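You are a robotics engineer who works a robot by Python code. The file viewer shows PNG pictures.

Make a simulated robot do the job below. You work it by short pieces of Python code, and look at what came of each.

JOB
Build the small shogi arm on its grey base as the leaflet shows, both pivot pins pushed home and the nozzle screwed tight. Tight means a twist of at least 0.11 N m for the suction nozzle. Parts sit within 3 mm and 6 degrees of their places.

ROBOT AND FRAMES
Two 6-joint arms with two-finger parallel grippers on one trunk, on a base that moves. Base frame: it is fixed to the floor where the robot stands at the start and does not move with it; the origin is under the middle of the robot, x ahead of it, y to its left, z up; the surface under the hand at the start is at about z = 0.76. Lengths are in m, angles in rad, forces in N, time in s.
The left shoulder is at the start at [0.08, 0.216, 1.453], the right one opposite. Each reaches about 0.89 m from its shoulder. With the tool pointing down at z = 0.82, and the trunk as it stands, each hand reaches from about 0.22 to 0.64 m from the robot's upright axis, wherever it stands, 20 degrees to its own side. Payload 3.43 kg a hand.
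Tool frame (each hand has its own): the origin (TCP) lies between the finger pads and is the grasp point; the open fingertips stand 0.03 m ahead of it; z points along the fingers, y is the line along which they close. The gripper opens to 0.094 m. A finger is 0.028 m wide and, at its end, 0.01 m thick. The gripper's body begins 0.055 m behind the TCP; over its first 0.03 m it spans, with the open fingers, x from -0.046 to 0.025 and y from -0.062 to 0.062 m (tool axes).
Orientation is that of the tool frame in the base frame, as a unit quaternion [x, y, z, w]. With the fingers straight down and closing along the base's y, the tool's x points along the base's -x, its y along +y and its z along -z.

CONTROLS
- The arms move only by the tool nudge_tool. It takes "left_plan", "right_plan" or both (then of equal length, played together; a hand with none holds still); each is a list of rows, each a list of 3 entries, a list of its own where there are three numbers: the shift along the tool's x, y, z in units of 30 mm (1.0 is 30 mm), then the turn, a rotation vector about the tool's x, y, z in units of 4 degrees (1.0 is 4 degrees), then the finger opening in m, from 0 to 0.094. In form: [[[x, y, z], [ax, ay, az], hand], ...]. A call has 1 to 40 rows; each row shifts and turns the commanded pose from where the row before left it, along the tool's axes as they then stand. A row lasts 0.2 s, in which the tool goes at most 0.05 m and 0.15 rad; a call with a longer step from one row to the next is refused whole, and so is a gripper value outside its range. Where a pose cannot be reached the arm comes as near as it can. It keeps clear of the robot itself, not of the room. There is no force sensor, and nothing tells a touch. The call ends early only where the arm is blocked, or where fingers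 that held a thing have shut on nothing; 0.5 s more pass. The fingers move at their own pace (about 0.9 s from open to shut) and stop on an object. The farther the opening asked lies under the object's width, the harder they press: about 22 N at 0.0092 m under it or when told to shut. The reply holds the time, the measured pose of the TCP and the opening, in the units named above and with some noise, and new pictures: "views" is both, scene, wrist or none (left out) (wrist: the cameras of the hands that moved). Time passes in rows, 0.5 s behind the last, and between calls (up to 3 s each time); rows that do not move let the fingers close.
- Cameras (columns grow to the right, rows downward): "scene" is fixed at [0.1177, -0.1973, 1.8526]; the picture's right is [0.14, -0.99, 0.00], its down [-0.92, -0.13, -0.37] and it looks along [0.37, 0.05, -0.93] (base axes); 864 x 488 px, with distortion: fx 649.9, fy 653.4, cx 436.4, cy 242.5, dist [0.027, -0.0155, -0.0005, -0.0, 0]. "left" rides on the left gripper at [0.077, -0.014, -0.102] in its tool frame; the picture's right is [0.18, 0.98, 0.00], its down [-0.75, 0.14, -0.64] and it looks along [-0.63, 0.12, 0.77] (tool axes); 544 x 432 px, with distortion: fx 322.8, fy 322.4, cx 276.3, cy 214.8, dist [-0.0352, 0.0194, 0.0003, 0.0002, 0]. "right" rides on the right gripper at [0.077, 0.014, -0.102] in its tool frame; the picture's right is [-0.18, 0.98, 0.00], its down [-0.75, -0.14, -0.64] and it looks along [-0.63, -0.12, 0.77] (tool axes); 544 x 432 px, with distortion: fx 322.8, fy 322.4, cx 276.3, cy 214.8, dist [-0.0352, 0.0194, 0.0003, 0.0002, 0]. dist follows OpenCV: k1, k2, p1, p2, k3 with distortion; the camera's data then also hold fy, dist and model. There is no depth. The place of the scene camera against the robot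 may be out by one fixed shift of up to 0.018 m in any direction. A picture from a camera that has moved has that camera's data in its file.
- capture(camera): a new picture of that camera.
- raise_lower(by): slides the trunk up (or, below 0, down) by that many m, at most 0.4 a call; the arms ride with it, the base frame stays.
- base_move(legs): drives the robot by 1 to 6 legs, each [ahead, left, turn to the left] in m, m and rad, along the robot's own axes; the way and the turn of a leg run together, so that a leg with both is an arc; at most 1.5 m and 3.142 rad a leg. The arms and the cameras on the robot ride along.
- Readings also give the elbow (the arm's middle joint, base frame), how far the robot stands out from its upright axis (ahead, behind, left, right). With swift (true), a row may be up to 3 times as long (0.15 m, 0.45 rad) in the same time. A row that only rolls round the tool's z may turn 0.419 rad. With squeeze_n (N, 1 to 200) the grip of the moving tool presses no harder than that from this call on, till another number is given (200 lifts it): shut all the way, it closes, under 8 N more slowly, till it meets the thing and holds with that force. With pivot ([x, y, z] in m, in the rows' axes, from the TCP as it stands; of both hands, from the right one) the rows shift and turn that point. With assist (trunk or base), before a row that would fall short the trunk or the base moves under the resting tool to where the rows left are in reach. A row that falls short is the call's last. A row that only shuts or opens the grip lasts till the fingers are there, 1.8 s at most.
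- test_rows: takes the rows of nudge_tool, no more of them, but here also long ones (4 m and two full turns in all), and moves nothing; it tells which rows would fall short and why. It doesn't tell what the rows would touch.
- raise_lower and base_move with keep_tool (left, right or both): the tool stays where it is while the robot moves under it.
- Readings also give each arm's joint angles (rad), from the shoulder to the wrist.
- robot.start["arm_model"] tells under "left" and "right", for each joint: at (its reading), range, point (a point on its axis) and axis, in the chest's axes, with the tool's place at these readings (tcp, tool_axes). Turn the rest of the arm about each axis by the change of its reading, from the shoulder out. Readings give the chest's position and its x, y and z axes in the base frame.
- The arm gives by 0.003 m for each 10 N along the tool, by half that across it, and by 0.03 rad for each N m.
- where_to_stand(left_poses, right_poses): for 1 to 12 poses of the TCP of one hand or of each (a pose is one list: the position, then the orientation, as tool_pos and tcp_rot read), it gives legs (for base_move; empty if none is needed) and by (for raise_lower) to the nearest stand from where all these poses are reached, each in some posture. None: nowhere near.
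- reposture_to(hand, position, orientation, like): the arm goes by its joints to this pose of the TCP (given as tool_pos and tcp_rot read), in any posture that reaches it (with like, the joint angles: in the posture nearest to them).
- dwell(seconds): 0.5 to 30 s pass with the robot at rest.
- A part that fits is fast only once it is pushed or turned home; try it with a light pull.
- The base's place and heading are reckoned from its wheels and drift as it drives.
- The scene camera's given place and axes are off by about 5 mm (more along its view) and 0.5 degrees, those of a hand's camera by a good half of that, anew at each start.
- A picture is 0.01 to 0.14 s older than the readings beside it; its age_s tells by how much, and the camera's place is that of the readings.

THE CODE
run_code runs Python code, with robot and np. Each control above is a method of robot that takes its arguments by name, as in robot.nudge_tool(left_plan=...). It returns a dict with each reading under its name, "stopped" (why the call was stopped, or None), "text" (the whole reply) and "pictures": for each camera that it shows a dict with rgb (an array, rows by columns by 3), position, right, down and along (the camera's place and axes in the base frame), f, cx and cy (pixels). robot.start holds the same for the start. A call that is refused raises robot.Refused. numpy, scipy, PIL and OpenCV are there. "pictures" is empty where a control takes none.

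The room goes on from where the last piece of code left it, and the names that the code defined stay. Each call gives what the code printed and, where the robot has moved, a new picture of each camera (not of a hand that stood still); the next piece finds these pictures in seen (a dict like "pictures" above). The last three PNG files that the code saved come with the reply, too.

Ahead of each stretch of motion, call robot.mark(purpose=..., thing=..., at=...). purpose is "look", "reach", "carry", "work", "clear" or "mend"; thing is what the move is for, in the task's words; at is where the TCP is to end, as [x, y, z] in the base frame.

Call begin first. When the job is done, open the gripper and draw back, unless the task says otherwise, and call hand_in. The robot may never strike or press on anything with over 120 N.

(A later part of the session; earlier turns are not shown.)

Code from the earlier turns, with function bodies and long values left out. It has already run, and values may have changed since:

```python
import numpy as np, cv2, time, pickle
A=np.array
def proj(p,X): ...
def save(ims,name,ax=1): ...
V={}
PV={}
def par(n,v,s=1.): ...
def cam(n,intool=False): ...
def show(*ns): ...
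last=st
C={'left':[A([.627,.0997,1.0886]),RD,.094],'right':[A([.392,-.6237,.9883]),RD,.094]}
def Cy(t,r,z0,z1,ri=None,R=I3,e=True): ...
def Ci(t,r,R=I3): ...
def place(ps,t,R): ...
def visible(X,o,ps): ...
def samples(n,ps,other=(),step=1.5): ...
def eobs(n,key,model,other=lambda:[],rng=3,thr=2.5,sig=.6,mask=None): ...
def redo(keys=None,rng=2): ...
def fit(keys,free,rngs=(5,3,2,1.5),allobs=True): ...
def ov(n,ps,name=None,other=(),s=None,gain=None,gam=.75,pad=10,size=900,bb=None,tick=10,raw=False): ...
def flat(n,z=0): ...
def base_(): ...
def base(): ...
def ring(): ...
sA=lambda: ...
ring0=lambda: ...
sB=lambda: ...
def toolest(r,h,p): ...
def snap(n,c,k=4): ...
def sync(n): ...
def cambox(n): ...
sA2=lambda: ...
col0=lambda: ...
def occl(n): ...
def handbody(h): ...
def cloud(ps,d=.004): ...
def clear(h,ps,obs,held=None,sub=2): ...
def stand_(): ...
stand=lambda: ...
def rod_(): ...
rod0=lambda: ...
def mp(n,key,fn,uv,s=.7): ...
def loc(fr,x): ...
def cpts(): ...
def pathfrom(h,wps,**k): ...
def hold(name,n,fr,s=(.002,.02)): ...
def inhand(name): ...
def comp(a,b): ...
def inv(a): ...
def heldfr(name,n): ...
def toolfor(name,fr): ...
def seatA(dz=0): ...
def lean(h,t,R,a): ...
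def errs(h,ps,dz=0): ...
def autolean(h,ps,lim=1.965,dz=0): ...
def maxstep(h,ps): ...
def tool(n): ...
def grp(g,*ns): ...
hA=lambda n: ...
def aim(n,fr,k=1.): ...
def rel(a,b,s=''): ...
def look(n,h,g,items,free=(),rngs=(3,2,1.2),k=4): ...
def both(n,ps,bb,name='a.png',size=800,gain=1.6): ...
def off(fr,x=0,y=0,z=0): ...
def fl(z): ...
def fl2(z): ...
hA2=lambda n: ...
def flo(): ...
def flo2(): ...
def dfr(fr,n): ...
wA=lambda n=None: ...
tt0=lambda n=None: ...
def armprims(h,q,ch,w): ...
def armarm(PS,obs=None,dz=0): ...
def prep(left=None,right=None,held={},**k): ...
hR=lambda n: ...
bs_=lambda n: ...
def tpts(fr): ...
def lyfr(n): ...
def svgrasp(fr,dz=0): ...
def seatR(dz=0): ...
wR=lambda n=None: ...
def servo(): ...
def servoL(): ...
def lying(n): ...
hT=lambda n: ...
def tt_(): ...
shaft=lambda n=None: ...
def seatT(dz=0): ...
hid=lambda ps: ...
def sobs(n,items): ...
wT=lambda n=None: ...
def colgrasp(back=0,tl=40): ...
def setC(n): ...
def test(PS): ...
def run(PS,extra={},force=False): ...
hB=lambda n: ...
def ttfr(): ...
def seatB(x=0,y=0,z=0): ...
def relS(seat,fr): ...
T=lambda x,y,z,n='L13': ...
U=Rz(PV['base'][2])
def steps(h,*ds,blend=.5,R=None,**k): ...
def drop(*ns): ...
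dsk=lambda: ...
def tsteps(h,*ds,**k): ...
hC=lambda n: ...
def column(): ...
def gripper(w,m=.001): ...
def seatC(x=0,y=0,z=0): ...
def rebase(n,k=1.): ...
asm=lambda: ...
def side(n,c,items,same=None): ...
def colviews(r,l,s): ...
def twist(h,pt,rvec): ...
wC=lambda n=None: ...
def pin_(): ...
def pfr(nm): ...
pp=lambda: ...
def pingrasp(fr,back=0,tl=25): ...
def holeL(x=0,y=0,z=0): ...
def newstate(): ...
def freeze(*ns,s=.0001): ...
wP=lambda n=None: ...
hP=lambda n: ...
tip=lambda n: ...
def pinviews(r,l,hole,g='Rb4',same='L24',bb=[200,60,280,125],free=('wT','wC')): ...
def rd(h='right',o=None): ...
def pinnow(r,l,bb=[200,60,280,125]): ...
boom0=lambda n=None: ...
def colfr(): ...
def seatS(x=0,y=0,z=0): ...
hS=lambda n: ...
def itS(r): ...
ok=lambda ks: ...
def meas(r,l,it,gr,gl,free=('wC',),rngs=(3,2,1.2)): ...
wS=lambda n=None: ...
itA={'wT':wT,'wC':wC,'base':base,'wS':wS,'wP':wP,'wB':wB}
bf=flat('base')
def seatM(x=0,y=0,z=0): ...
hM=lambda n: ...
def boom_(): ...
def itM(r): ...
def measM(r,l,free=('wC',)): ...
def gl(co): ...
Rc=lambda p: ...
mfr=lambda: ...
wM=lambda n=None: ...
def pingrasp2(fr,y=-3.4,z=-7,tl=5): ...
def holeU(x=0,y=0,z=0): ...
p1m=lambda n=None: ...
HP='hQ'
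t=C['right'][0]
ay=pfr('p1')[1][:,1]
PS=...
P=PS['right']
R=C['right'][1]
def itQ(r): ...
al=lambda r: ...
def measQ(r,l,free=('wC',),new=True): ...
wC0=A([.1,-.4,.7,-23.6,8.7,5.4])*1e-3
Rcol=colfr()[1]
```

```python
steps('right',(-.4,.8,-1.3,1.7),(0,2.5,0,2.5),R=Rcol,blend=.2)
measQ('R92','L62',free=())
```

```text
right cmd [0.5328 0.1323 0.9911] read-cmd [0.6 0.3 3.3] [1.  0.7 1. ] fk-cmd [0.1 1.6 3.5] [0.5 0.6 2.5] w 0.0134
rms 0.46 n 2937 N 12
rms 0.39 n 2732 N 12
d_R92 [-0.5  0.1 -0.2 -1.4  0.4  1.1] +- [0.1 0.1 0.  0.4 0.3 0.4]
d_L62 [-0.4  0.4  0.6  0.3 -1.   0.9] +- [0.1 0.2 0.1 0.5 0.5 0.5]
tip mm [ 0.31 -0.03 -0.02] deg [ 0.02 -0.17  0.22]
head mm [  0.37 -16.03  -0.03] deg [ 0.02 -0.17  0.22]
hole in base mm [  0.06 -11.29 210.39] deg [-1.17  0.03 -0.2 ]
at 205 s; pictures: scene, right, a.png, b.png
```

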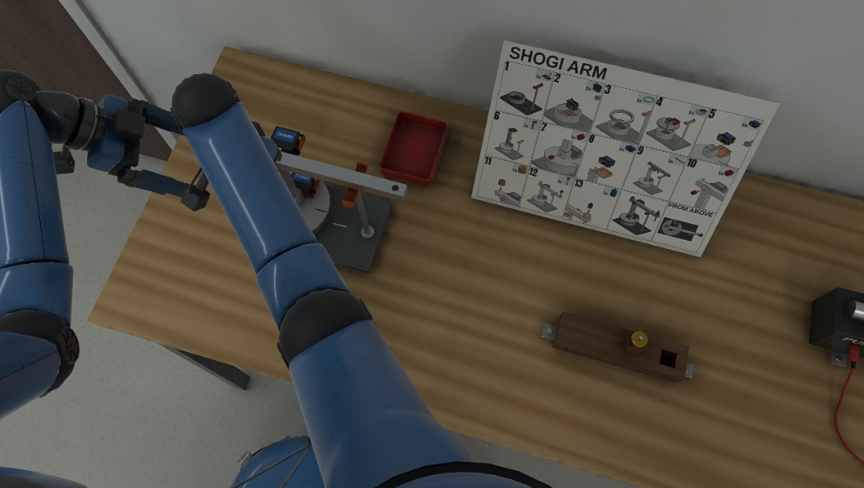

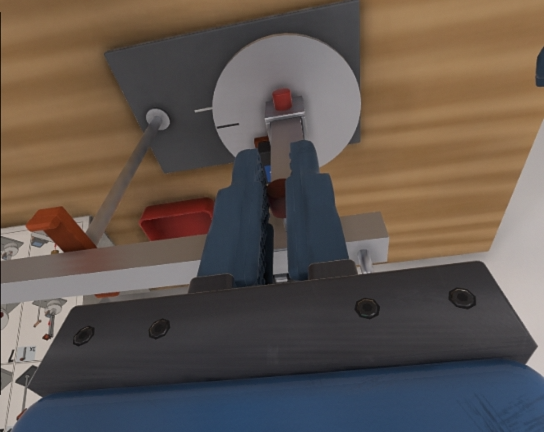

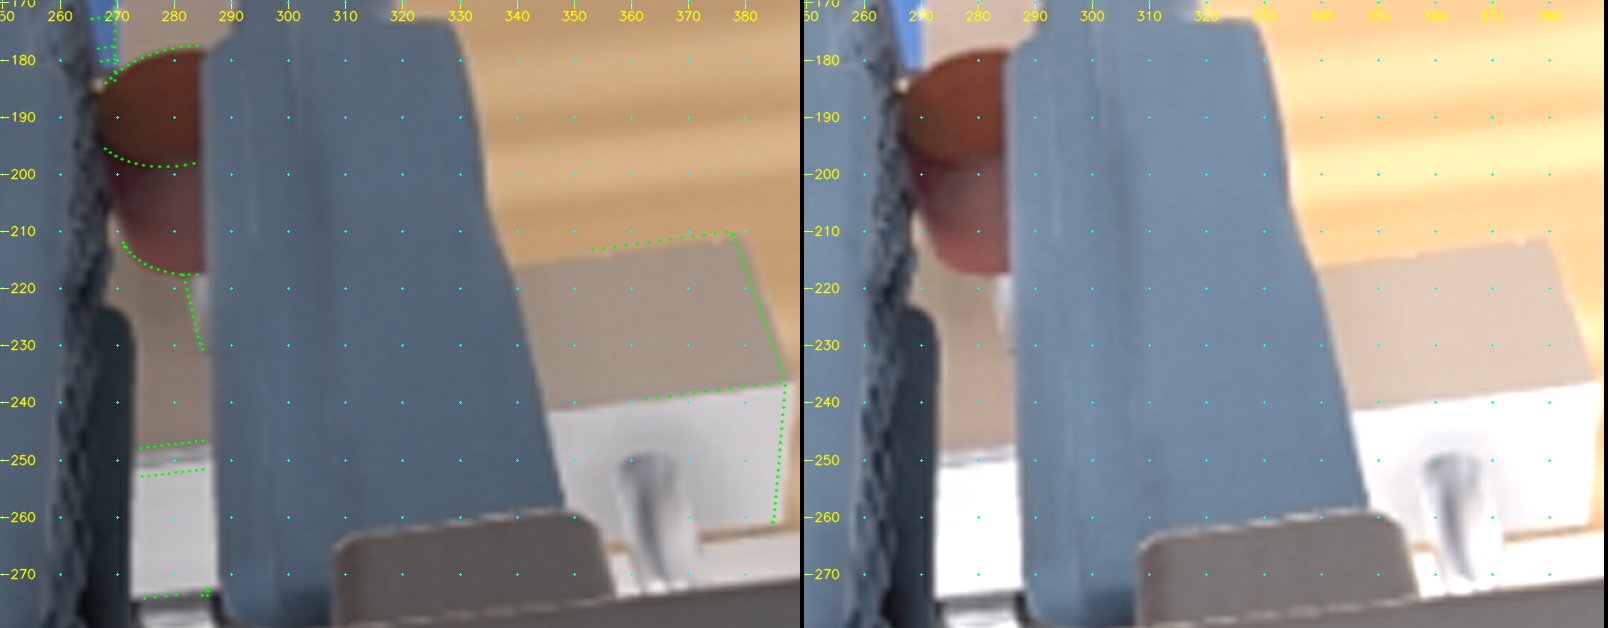

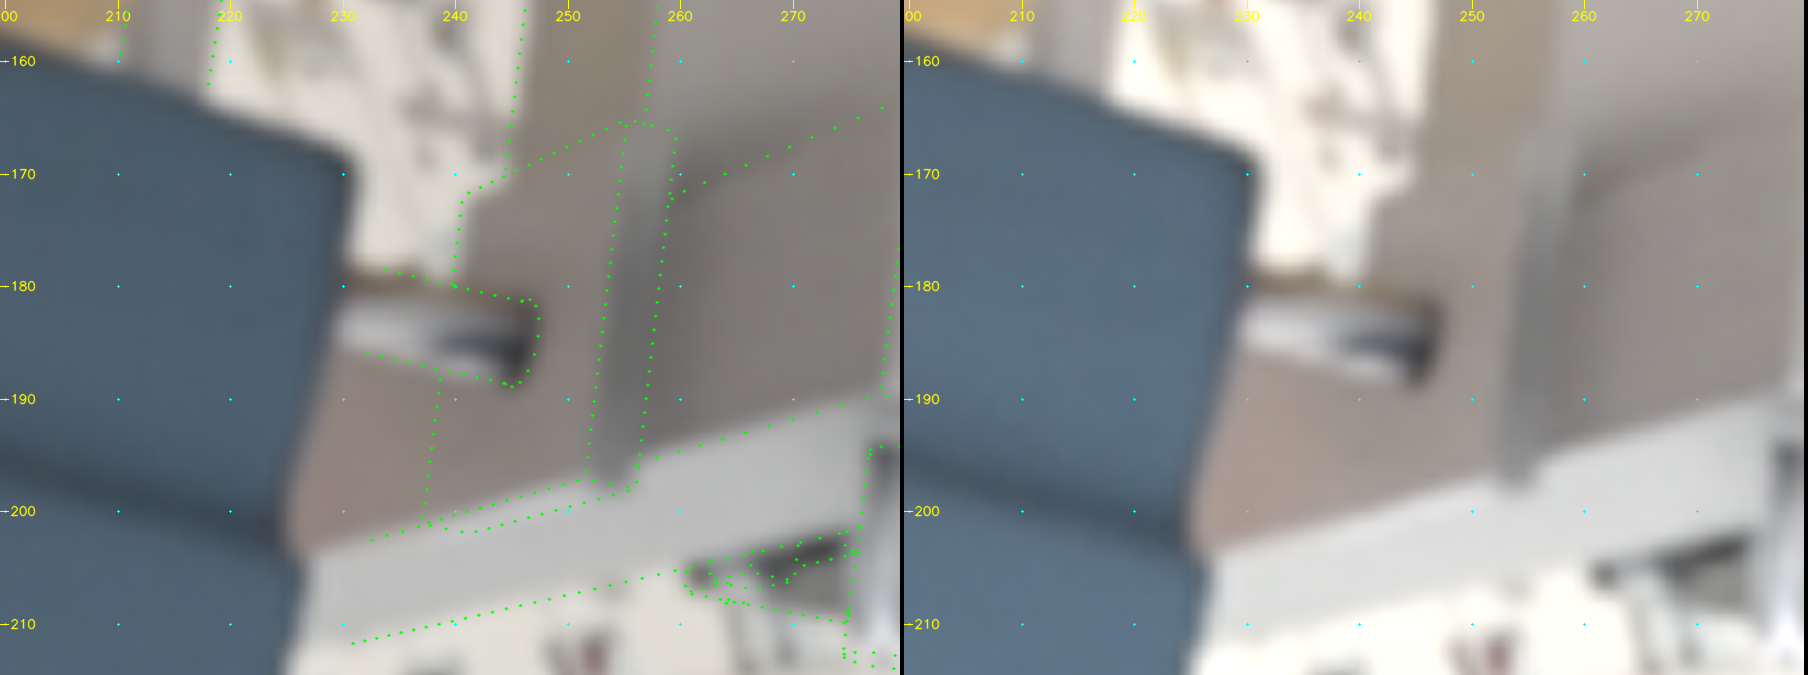

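```python
robot.mark(purpose='work',thing='upper pivot pin',at=list(C['right'][0]+Rcol[:,1]*.0155))
steps('right',(-.3,6,0,2),R=Rcol,blend=.2)
measQ('R93','L63',free=('wC','wT'))
```

```text
right cmd [0.5388 0.1317 0.9909] read-cmd [-0.3 -0.3  3.7] [1.  0.7 1. ] fk-cmd [-0.9  1.   3.3] [-1.2  2.2  2.9] w 0.0134
rms 0.47 n 2987 N 12
rms 0.38 n 2738 N 24
d_R93 [ 0.3  0.1  0.3 -0.1 -0.6  0.4] +- [0.1 0.2 0.1 0.6 0.4 0.5]
d_L63 [0.2 0.2 0.9 1.  1.9 0.7] +- [0.2 0.2 0.2 0.7 0.7 0.7]
wC [  0.1  -0.5   0.7 -24.3  12.3   2.6] +- [0.1 0.1 0.1 1.7 1.6 2.2]
wT [ 0.5 -0.1  1.1  1.7 -9.8 -9.4] +- [0.1 0.1 0.1 1.6 1.5 2. ]
tip mm [0.46 5.99 0.61] deg [ 0.16 -0.24  0.37]
head mm [  0.57 -10.01   0.57] deg [ 0.16 -0.24  0.37]
hole in base mm [  0.26 -11.24 210.77] deg [-1.29  0.15 -0.39]
at 206 s; pictures: scene, right, a.png, b.png
```

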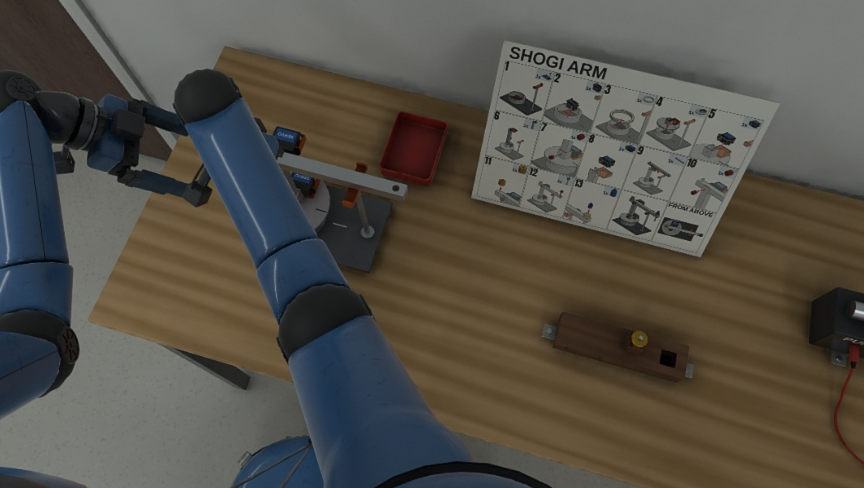

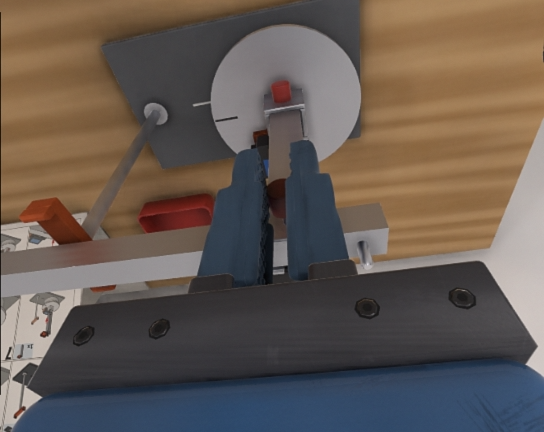

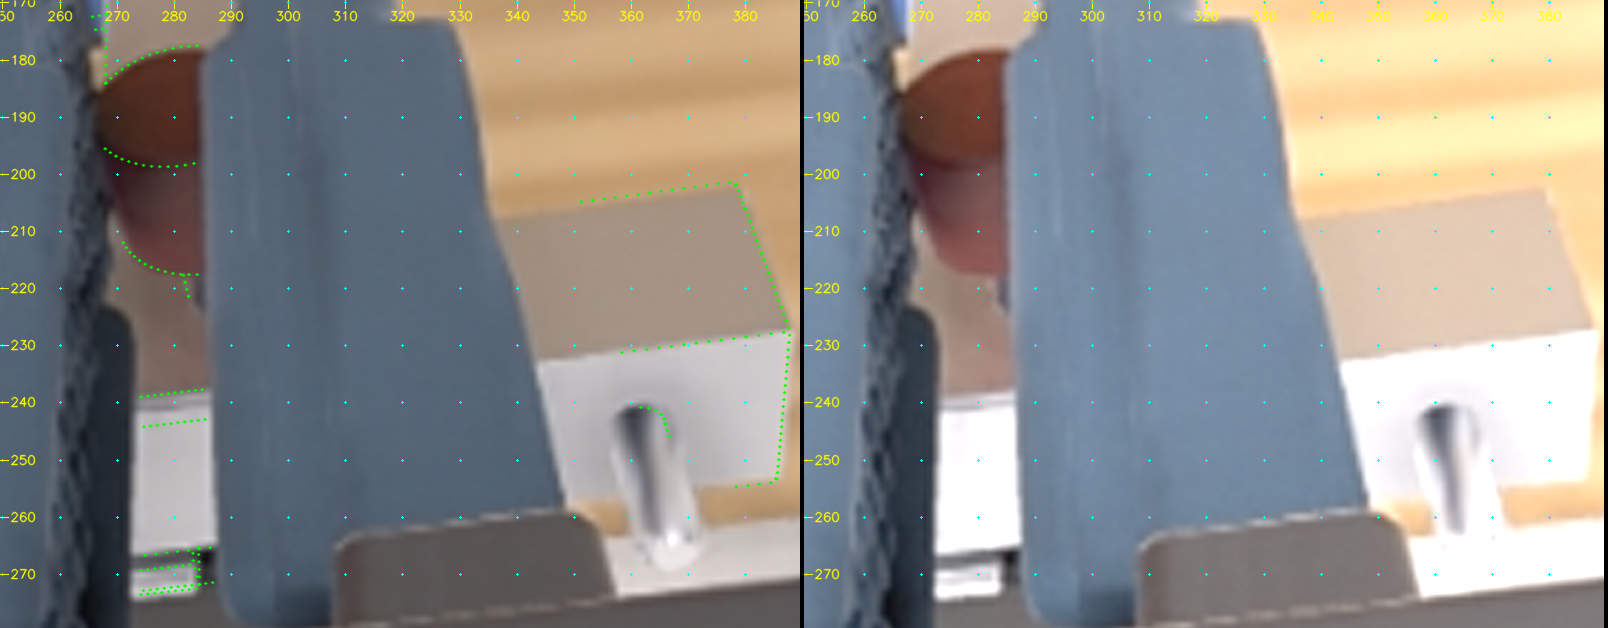

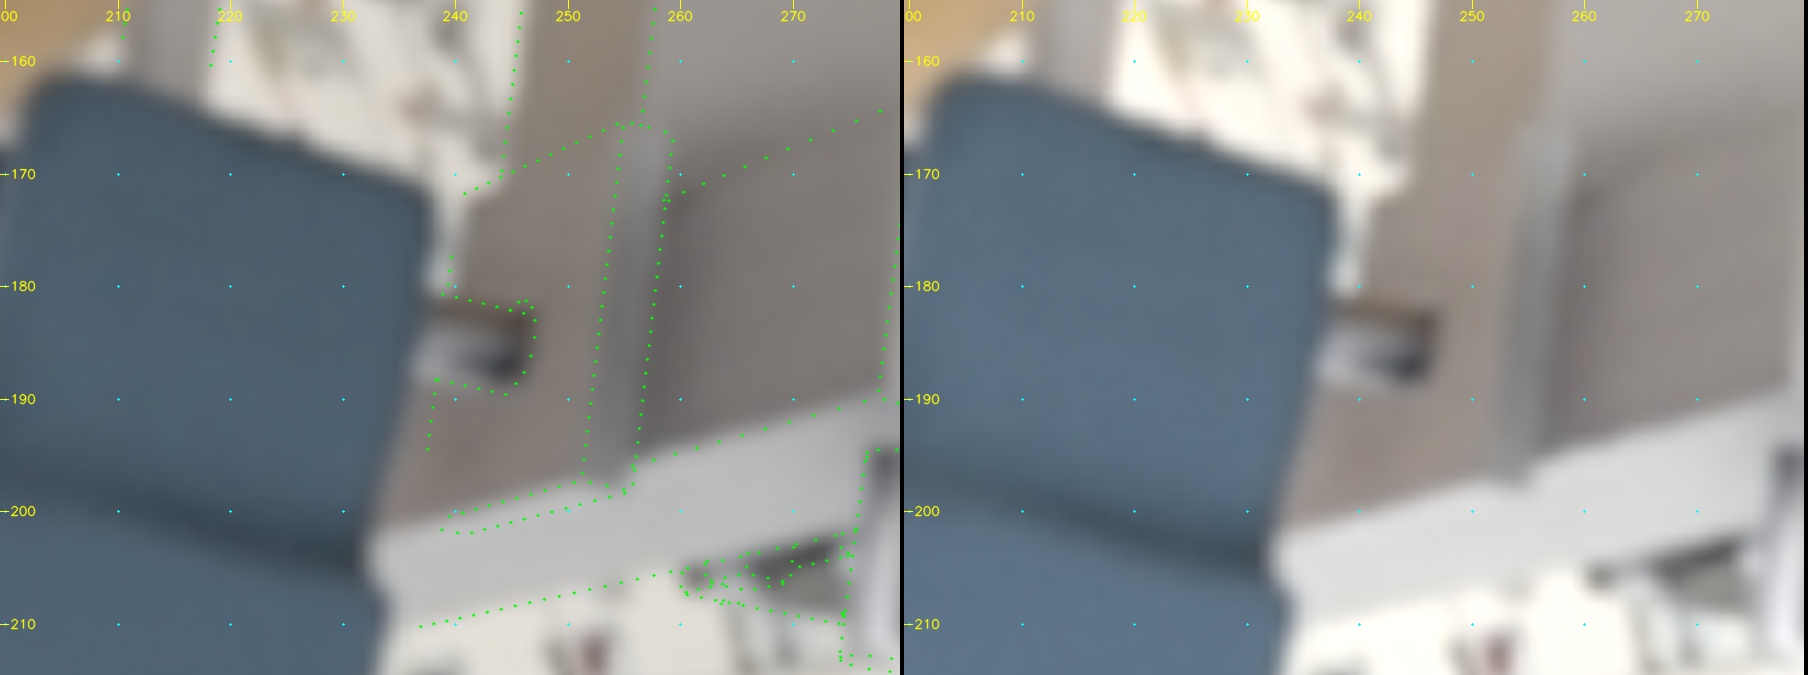

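```python
steps('right',(-.3,6,-.35,2),R=Rcol,blend=.2)
measQ('R94','L64',free=('wC','wT'))
```

```text
right cmd [0.5448 0.1312 0.9905] read-cmd [1.3 0.8 3.3] [-1.   0.8  0.9] fk-cmd [0.5 2.1 4.1] [-0.9  1.4  1.7] w 0.0134
rms 0.49 n 2933 N 12
rms 0.38 n 2653 N 24
d_R94 [-0.5  0.7 -0.1 -0.3 -0.3  1.2] +- [0.1 0.1 0.1 0.6 0.4 0.6]
d_L64 [ 0.3 -0.2  0.7  1.2  2.3  0.4] +- [0.2 0.2 0.2 0.7 0.7 0.8]
wC [ -0.9  -0.7   0.3 -28.1  16.4  11. ] +- [0.1 0.1 0.1 1.7 1.7 2.4]
wT [  0.5  -0.1   1.    1.2  -8.3 -10.2] +- [0.1 0.1 0.1 1.5 1.5 2.1]
tip mm [-1.11 11.58  0.3 ] deg [ 0.39 -0.61 -0.05]
head mm [-1.12 -4.42  0.19] deg [ 0.39 -0.61 -0.05]
hole in base mm [  0.32 -10.75 210.34] deg [-1.54  0.47  0.04]
at 207 s; pictures: scene, right, a.png, b.png
```

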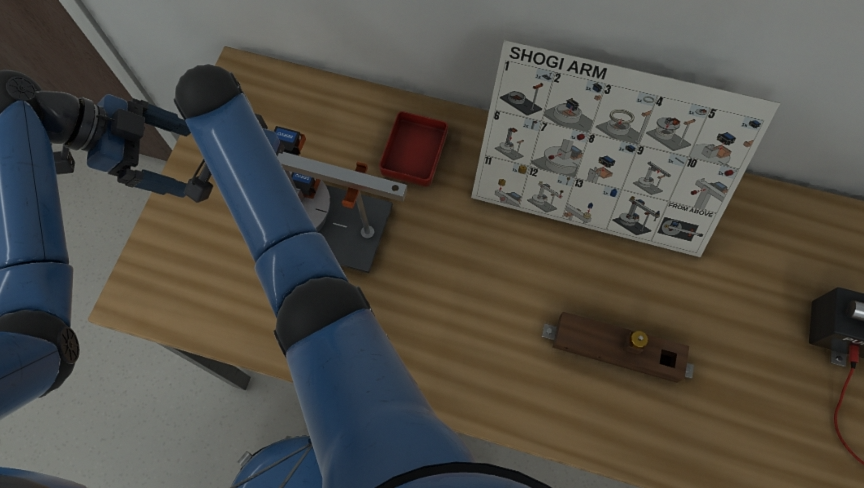

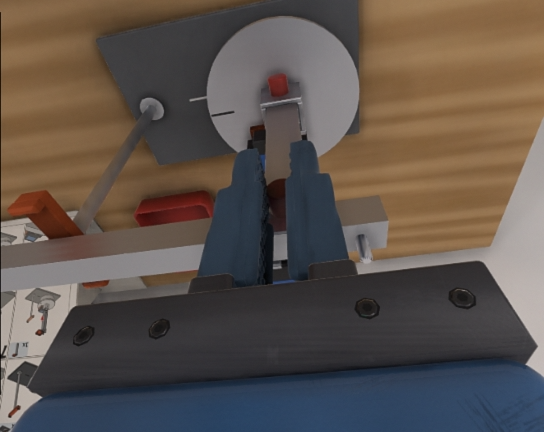

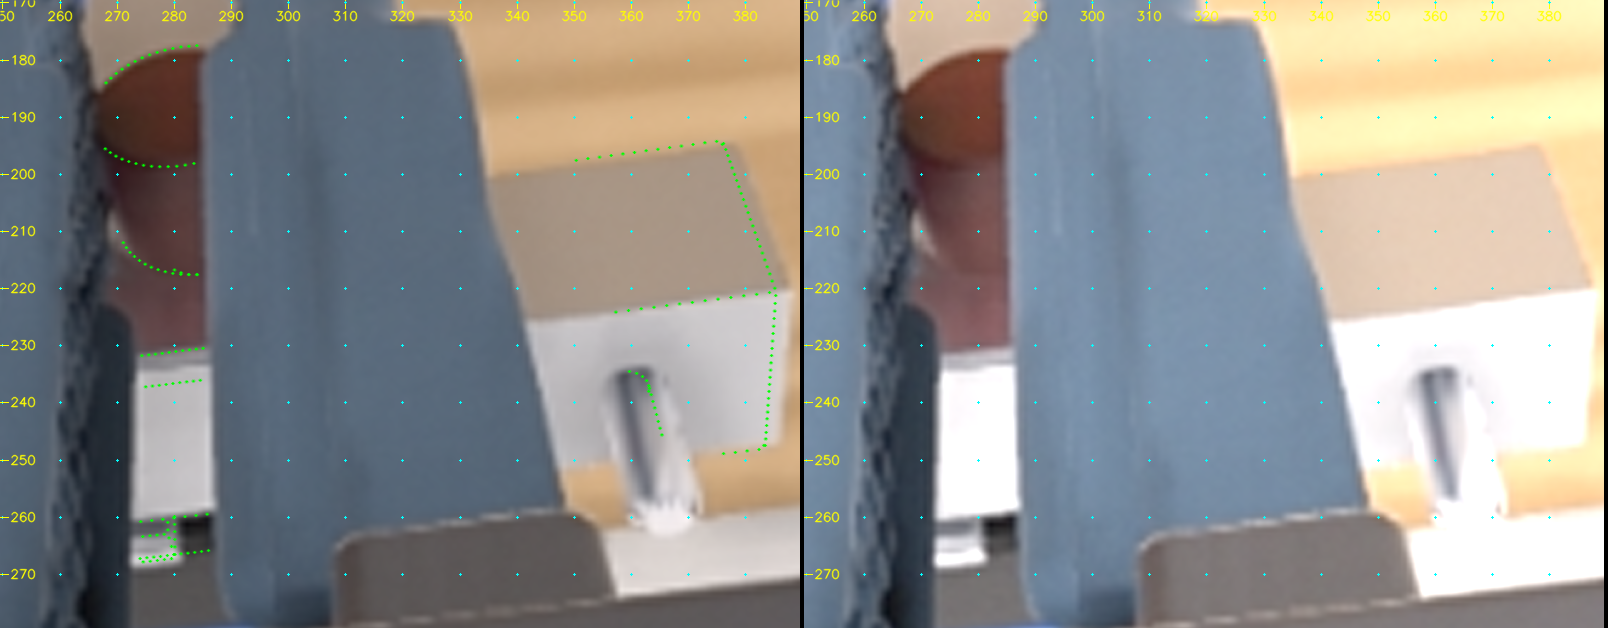

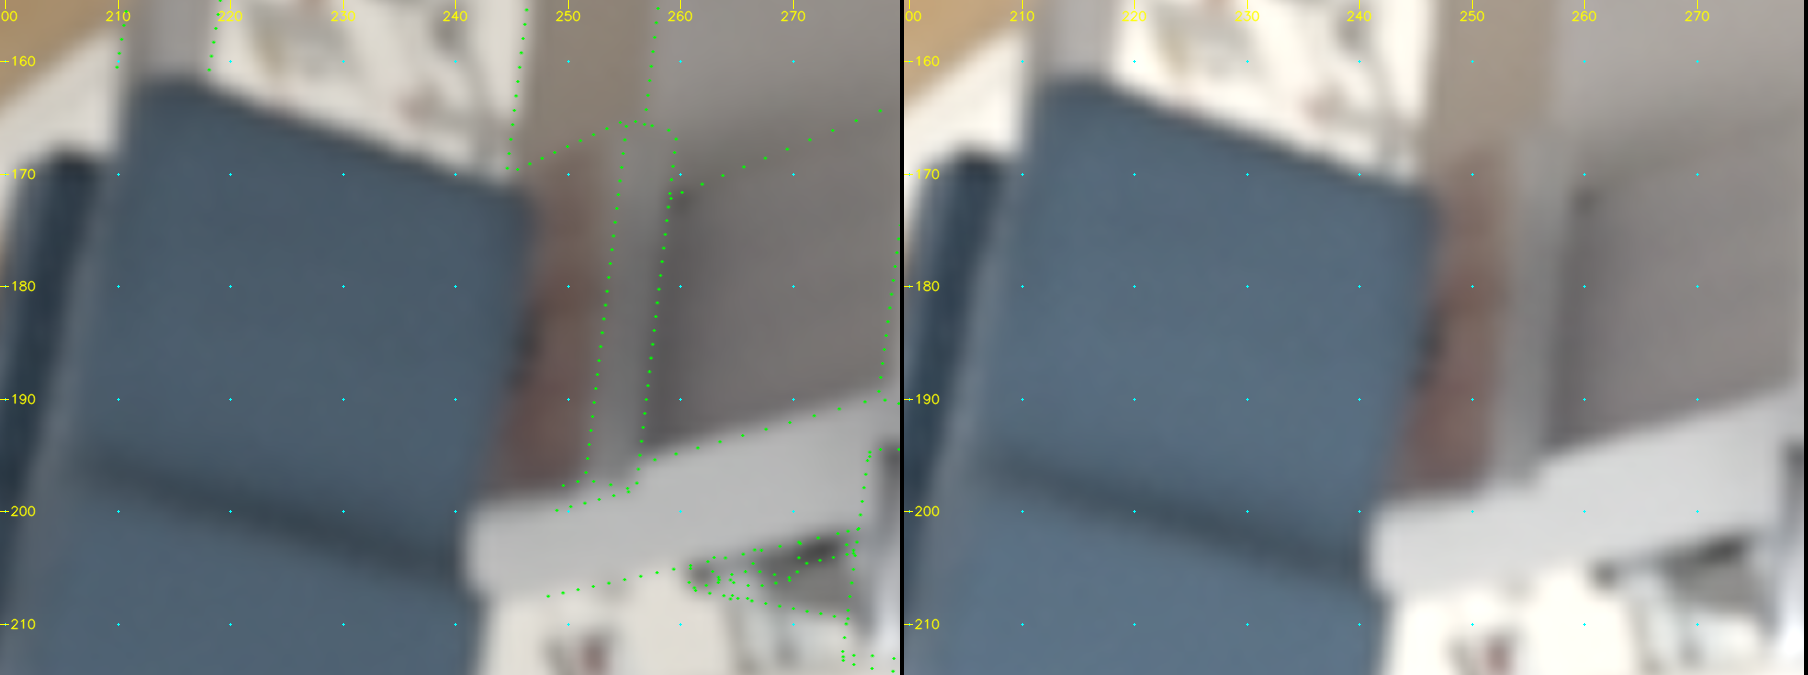

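```python
PV['wC'][:]=wC0
steps('right',(.1,4.4,-.1,1.5),R=Rcol,blend=.2)
measQ('R95','L65',free=('wC','wT'))
print(last['text'])
```

```text
right cmd [0.5491 0.1305 0.9903] read-cmd [-0.1  1.4  3.7] [-1.   0.8  0.9] fk-cmd [0.2 0.9 4.4] [0.8 1.3 3.3] w 0.0134
rms 0.49 n 2959 N 12
rms 0.41 n 2741 N 24
d_R95 [-0.4  0.5 -0.5  0.9 -0.4  1.3] +- [0.1 0.1 0.1 0.6 0.4 0.7]
d_L65 [0.1 0.4 0.3 1.6 1.8 0.1] +- [0.2 0.2 0.2 0.7 0.7 0.8]
wC [  0.1  -0.5   0.6 -27.4   4.6  -4.3] +- [0.1 0.1 0.1 1.6 1.6 1.8]
wT [ 0.5 -0.1  1.2  2.8 -7.7 -6.3] +- [0.1 0.1 0.1 1.4 1.5 1.7]
tip mm [ 0.26 15.3  -0.08] deg [0.27 0.09 0.69]
head mm [ 0.46 -0.7  -0.15] deg [0.27 0.09 0.69]
hole in base mm [ -0.71 -11.01 210.78] deg [-1.41 -0.17 -0.61]
t: 207.7
left_tool_pos: [0.5454, 0.2605, 1.0112]
left_tcp_rot: [0.576, 0.736, -0.219, 0.28]
left_width: 0.0927
left_joint angles: [0.387, 0.319, 0.0, 1.443, 0.744, -1.808, -1.55]
left_elbow: [0.2164, 0.2709, 1.1411]
right_tool_pos: [0.549, 0.1319, 0.994]
right_tcp_rot: [0.069, 0.997, -0.002, 0.03]
right_width: 0.0134
right_joint angles: [-0.651, 0.675, 0.0, 0.967, -0.04, -1.599, 0.785]
right_elbow: [0.2849, -0.0615, 1.2125]
right joints allow a turn about the tool's z of: [2.094, -3.665]
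trunk travel left (down, up): [-0.804, 0.036]
robot x, y, heading: [-0.0045, -0.0025, -0.001]
stands out: [0.608, 0.332, 0.453, 0.313]
chest position: [0.0002, -0.0003, 1.4729]
chest axes: [[1.0, 0.0001, 0.0003], [-0.0001, 1.0, -0.0002], [-0.0003, 0.0002, 1.0]]
at 208 s; pictures: scene, right, a.png, b.png
```

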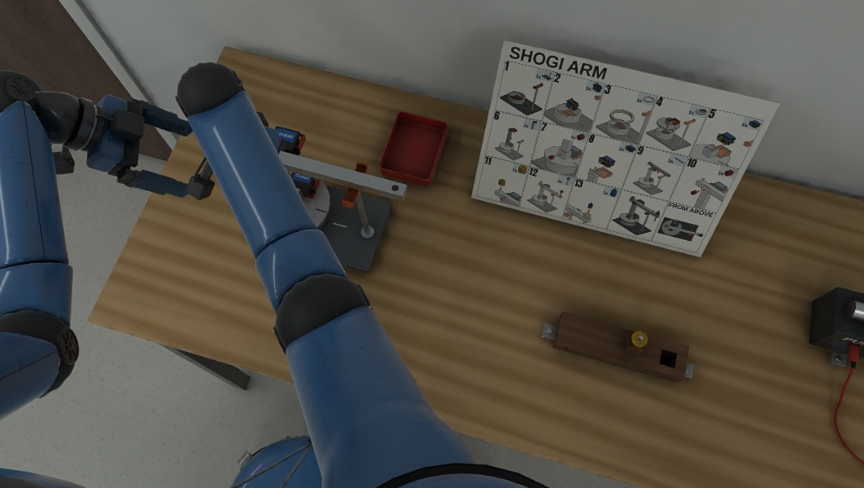

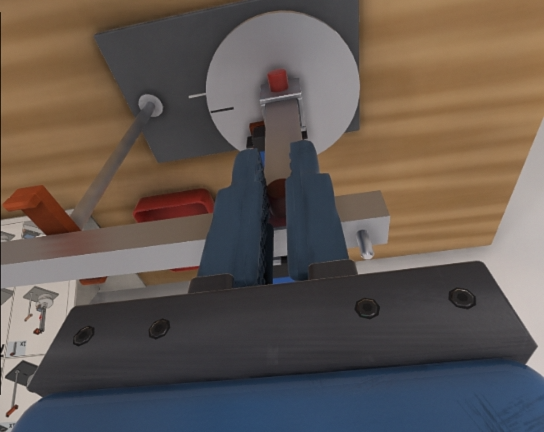

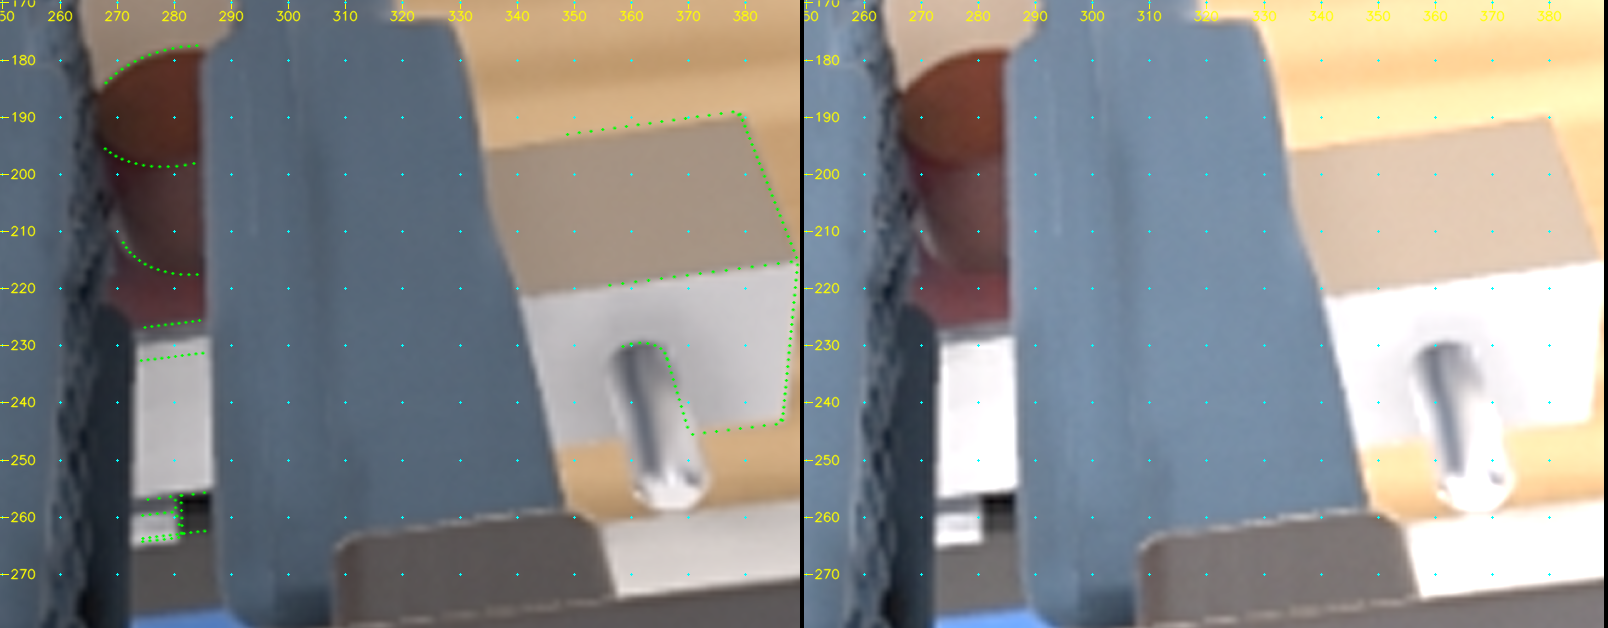

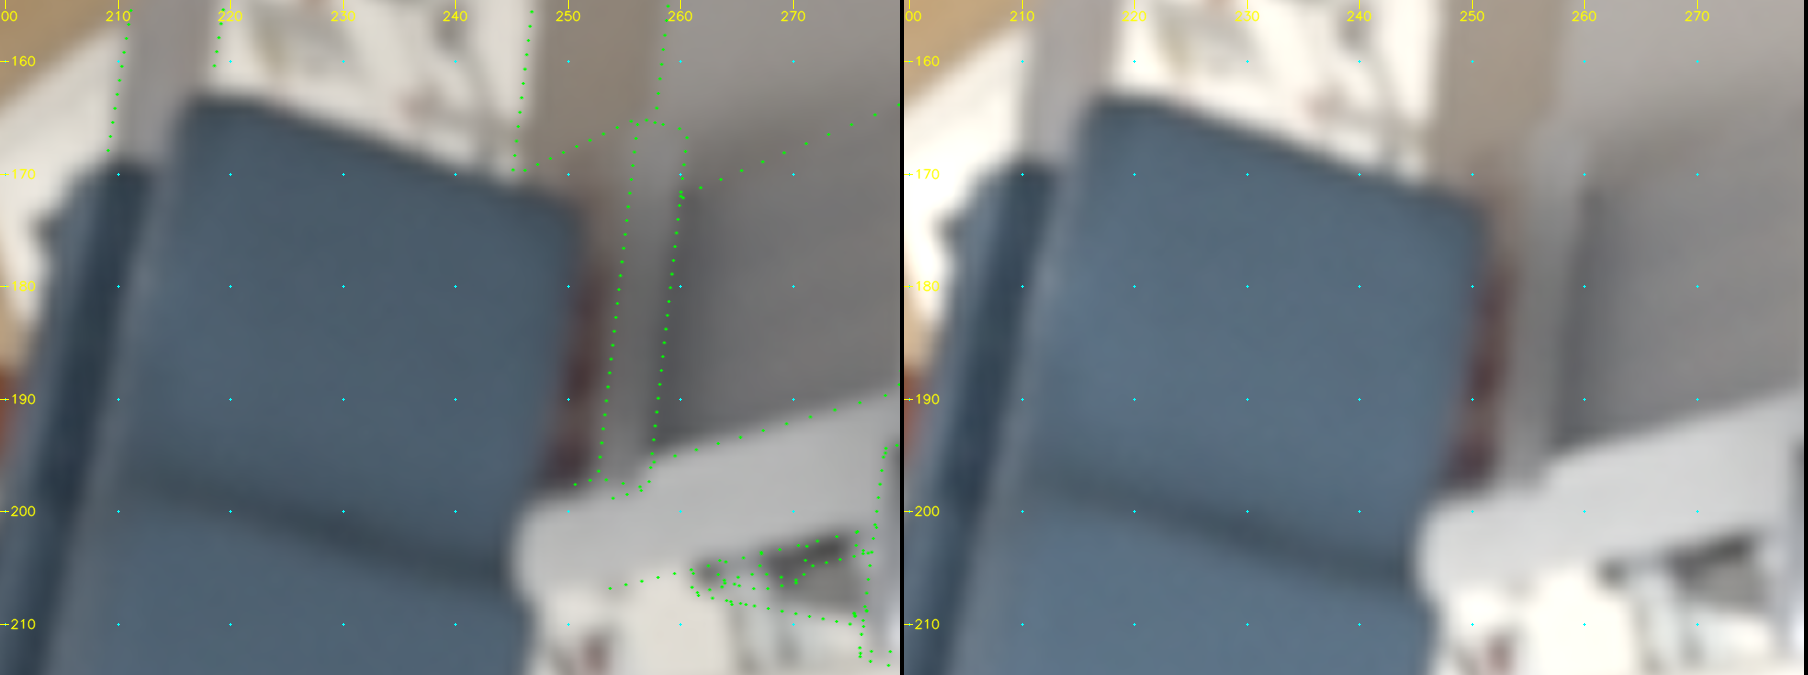

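```python
t,R,w=C['right'];t2=t+U@[0,-.022,.014]
robot.mark(purpose='clear',thing='upper pivot pin',at=list(t2))
run({'right':[(t,R,.034)]+[(t+(t2-t)*a,R,.034) for a in (.25,.65,1)]})
par('wQ',[0,-.0008,0,0,0,0],[.0005,.003,.0005,.02,1e-5,.02]);wQ=lambda n=None:place(pin_(),*dfr(holeU(),'wQ'))
itA['wQ']=wQ;PV['wC'][:]=wC0
ks=meas('R96','L66',itA,'Rq1','Lw4',free=('wC','wT','wQ','wM','wP'))
al=wQ()+wM()+wC()+wS()+wT()+base()+wP()
both('R96',al,[230,90,390,270],size=800,gain=1.5);both('L66',al,[210,155,290,215],name='b.png',size=900);both('L66',al,[230,5,310,65],name='c.png',size=900)
```

```text
right cmd [0.5273 0.1335 1.0043] read-cmd [-0.2  0.9  2.8] [ 0.8 -1.3  3. ] fk-cmd [-0.1  0.9  3.6] [ 0.1 -2.9  2. ] w 0.0342
rms 0.5 n 3385 N 12
rms 0.35 n 3158 N 42
d_R96 [-0.4  0.9 -0.2  0.6 -0.5 -0.1] +- [0.1 0.2 0.1 0.6 0.4 0.4]
d_L66 [ 0.2  0.3  0.4  1.4  1.5 -0.3] +- [0.2 0.3 0.2 0.7 0.7 0.7]
wC [  0.2  -0.1   0.6 -12.9   3.6   1.5] +- [0.1 0.1 0.1 1.8 1.7 2.3]
wT [ 0.6 -0.1  1.1  1.4 -5.1 -5.7] +- [0.1 0.1 0.1 1.7 1.6 1.6]
wQ [-0.1 -0.8 -0.4 13.1 -0.  22.7] +- [ 0.1  0.2  0.2 14.8  0.  12.9]
wM [-1.1  0.8 -0.2 27.6 17.8 29. ] +- [0.5 0.2 0.2 3.  2.  2.7]
wP [ 0.1 -0.6 -0.3 17.1  0.  11.6] +- [ 0.2  0.1  0.3 14.   0.  14.7]
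at 209 s; pictures: scene, right, a.png, b.png, c.png
```

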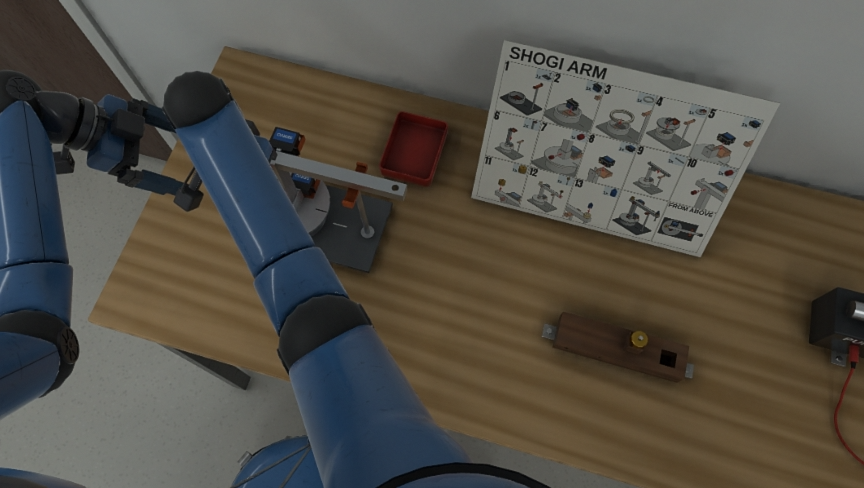

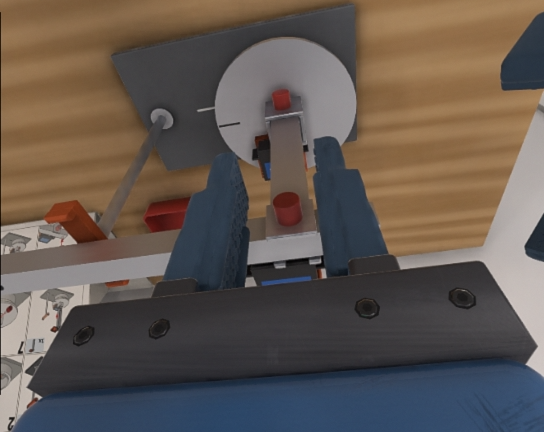

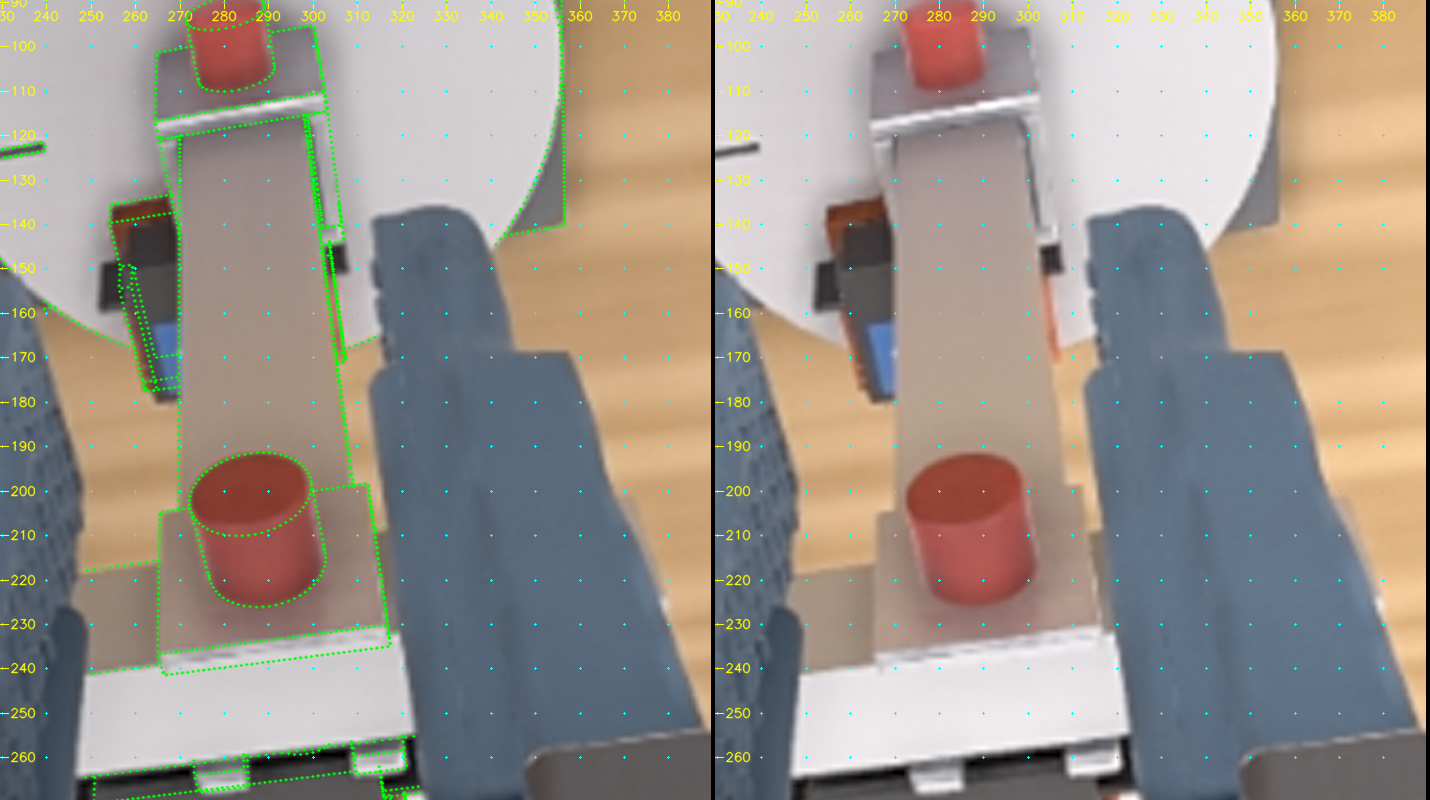

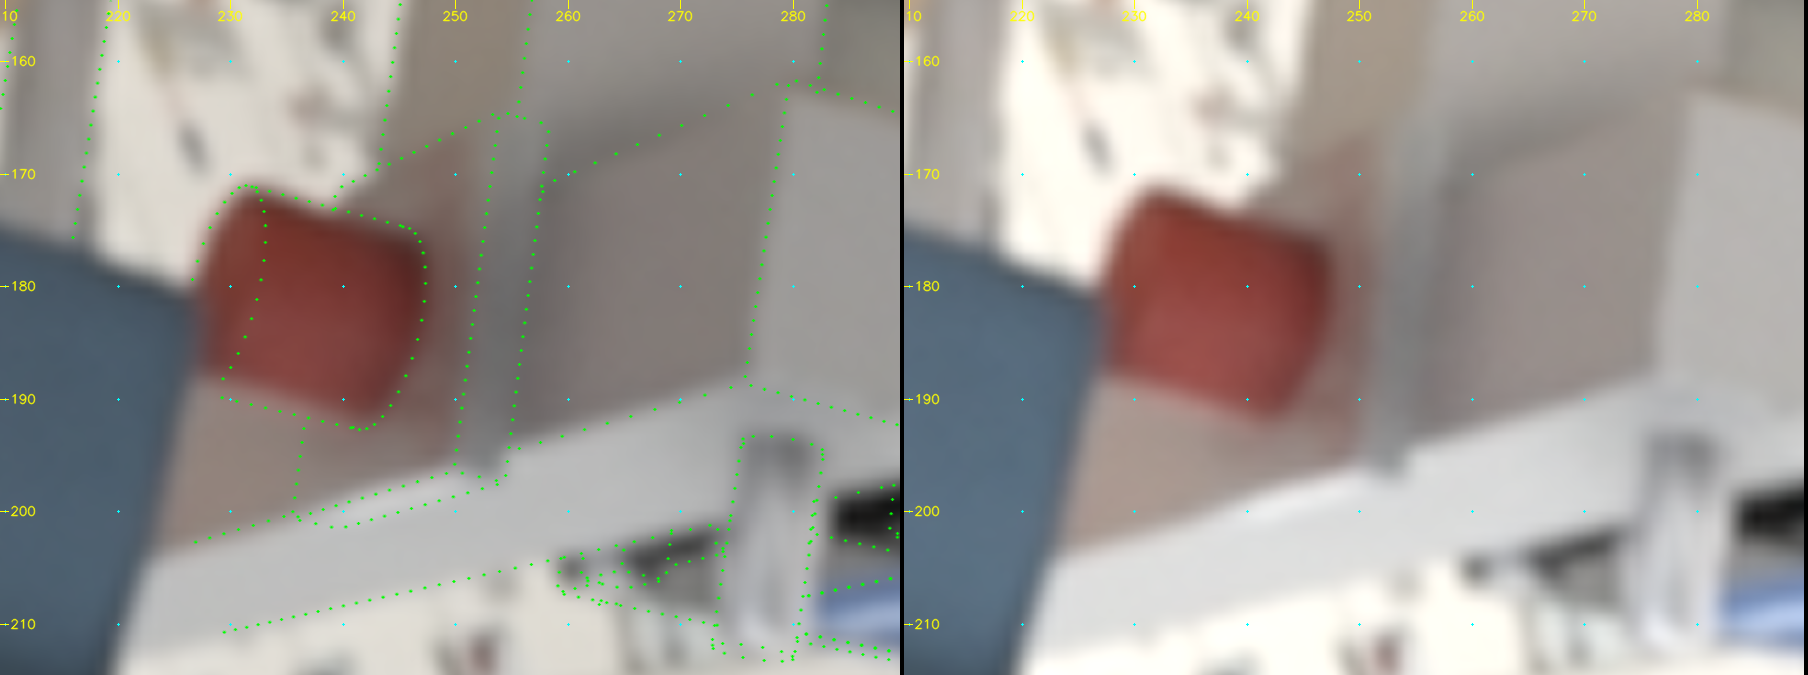

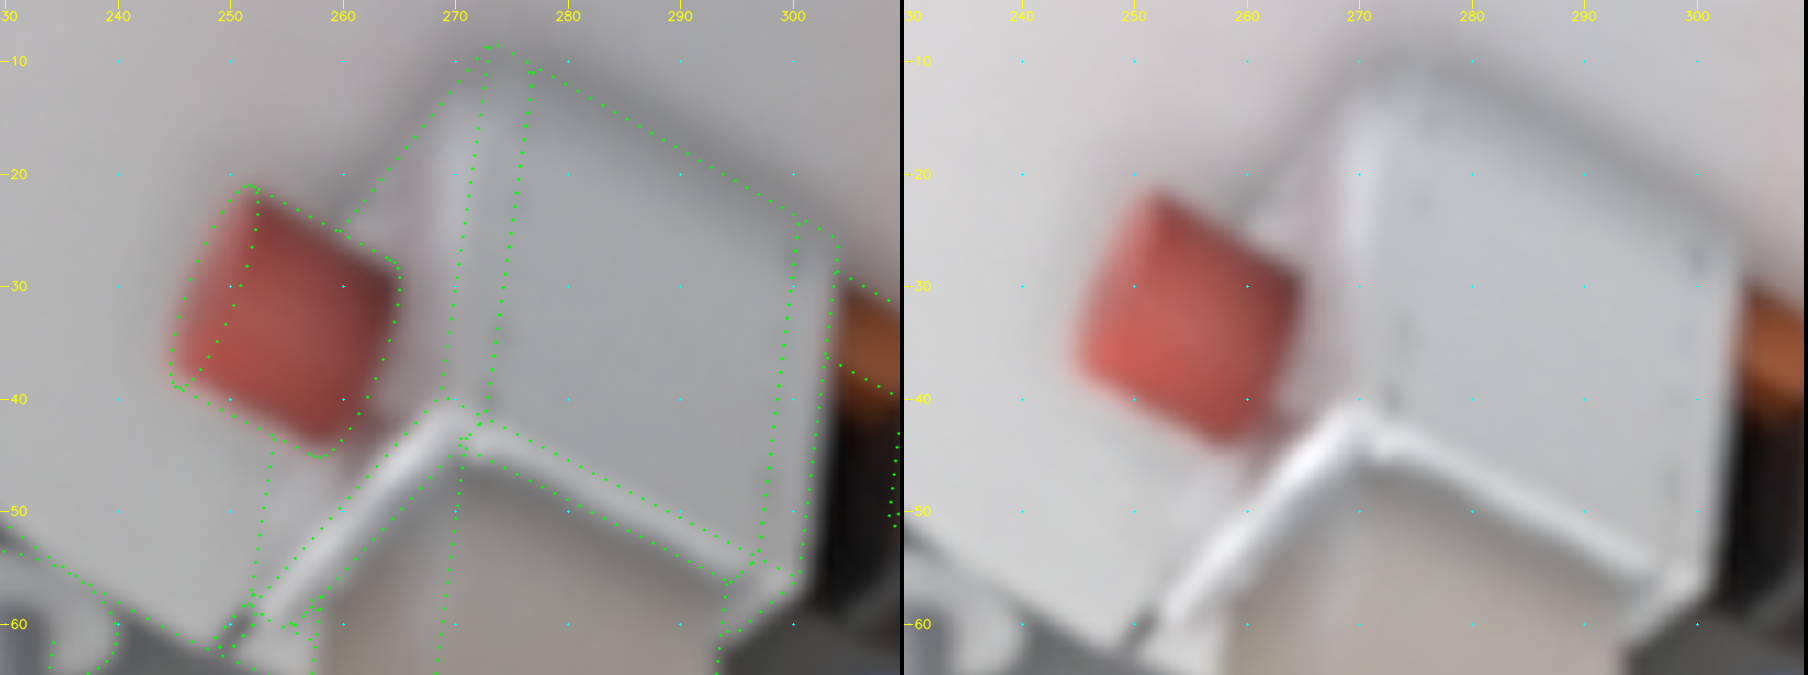

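```python
PV['wM'][:]=A([.2,.2,.5,15,0,5])*1e-3
par('cw',[.329,.018,0],[.01,.01,1e-5]);par('cwm',[.0115,.018,.0035],.003)
par('nz',[.448,.116,0],[.01,.01,1e-5]);par('nzm',[.008,.014,.003,.022],.004)
def cw_(): r,h,ri=PV['cwm'];return [Cy([0,0,0],r,0,h),Ci([0,0,h],ri)]
def nz_(): r,h,r2,h2=PV['nzm'];return [Cy([0,0,0],r,0,h),Cy([0,0,0],r2,h,h2)]
cw0=lambda n=None:place(cw_(),*flat('cw'));nz0=lambda n=None:place(nz_(),*flat('nz'))
def visible(P):
    o_=[]
    for n in V:
        if n[0] in 'RL':
            c_=cam(n);q=proj(c_,A(P));d=A(P)-A(c_['position'])
            if d@A(c_['along'])>0 and 10<q[0]<534 and 10<q[1]<255: o_.append((round(float(np.linalg.norm(d)),2),n,np.round(q).astype(int).tolist()))
    return sorted(o_)
print(visible([.329,.018,.77])[:14]);print(visible([.448,.116,.77])[:14])
def crop(n,P,ps,r=18,size=330):
    q=proj(cam(n),A(P));bb=[int(q[0]-r),int(q[1]-r),int(q[0]+r),int(q[1]+r)];return ov(n,ps,size=size,bb=bb)
save([crop(n,[.329,.018,.77],cw0()) for n in ['S26','R81','R87']]+[crop(n,[.329,.018,.77],cw0(),28) for _,n,_ in visible([.329,.018,.77])[:2]],'a.png')
save([crop(n,[.448,.116,.77],nz0()) for n in ['S26','R81','R87']]+[crop(n,[.448,.116,.77],nz0(),32) for _,n,_ in visible([.448,.116,.77])[:2]],'b.png')
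```

```text
[(0.45, 'R85', [110, 164]), (0.45, 'R86', [107, 169]), (0.45, 'R87', [104, 170]), (0.46, 'R82', [110, 161]), (0.46, 'R83', [112, 161]), (0.46, 'R84', [112, 162]), (0.47, 'R81', [110, 158]), (0.65, 'L1', [66, 250])]
[(0.2, 'L8', [132, 145]), (0.21, 'L7', [135, 142]), (0.21, 'R13', [534, 73]), (0.21, 'R14', [527, 73]), (0.21, 'R15', [530, 70]), (0.21, 'R16', [530, 73]), (0.21, 'R17', [531, 73]), (0.21, 'R18', [529, 73]), (0.22, 'R11', [514, 73]), (0.22, 'R19', [525, 73]), (0.23, 'R10', [510, 72]), (0.23, 'R9', [509, 74]), (0.26, 'R8', [483, 71]), (0.34, 'R7', [428, 70])]
Traceback (most recent call last):
  File "code156", line 17, in <module>
    save([crop(n,[.329,.018,.77],cw0()) for n in ['S26','R81','R87']]+[crop(n,[.329,.018,.77],cw0(),28) for _,n,_ in visible([.329,.018,.77])[:2]],'a.png')
          ~~~~^^^^^^^^^^^^^^^^^^^^^^^^^
  File "code156", line 16, in crop
    q=proj(cam(n),A(P));bb=[int(q[0]-r),int(q[1]-r),int(q[0]+r),int(q[1]+r)];return ov(n,ps,size=size,bb=bb)
                                                                                    ~~^^^^^^^^^^^^^^^^^^^^^^
TypeError: visible() takes 1 positional argument but 3 were given
at 209 s; pictures: none, as the robot has not moved
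```

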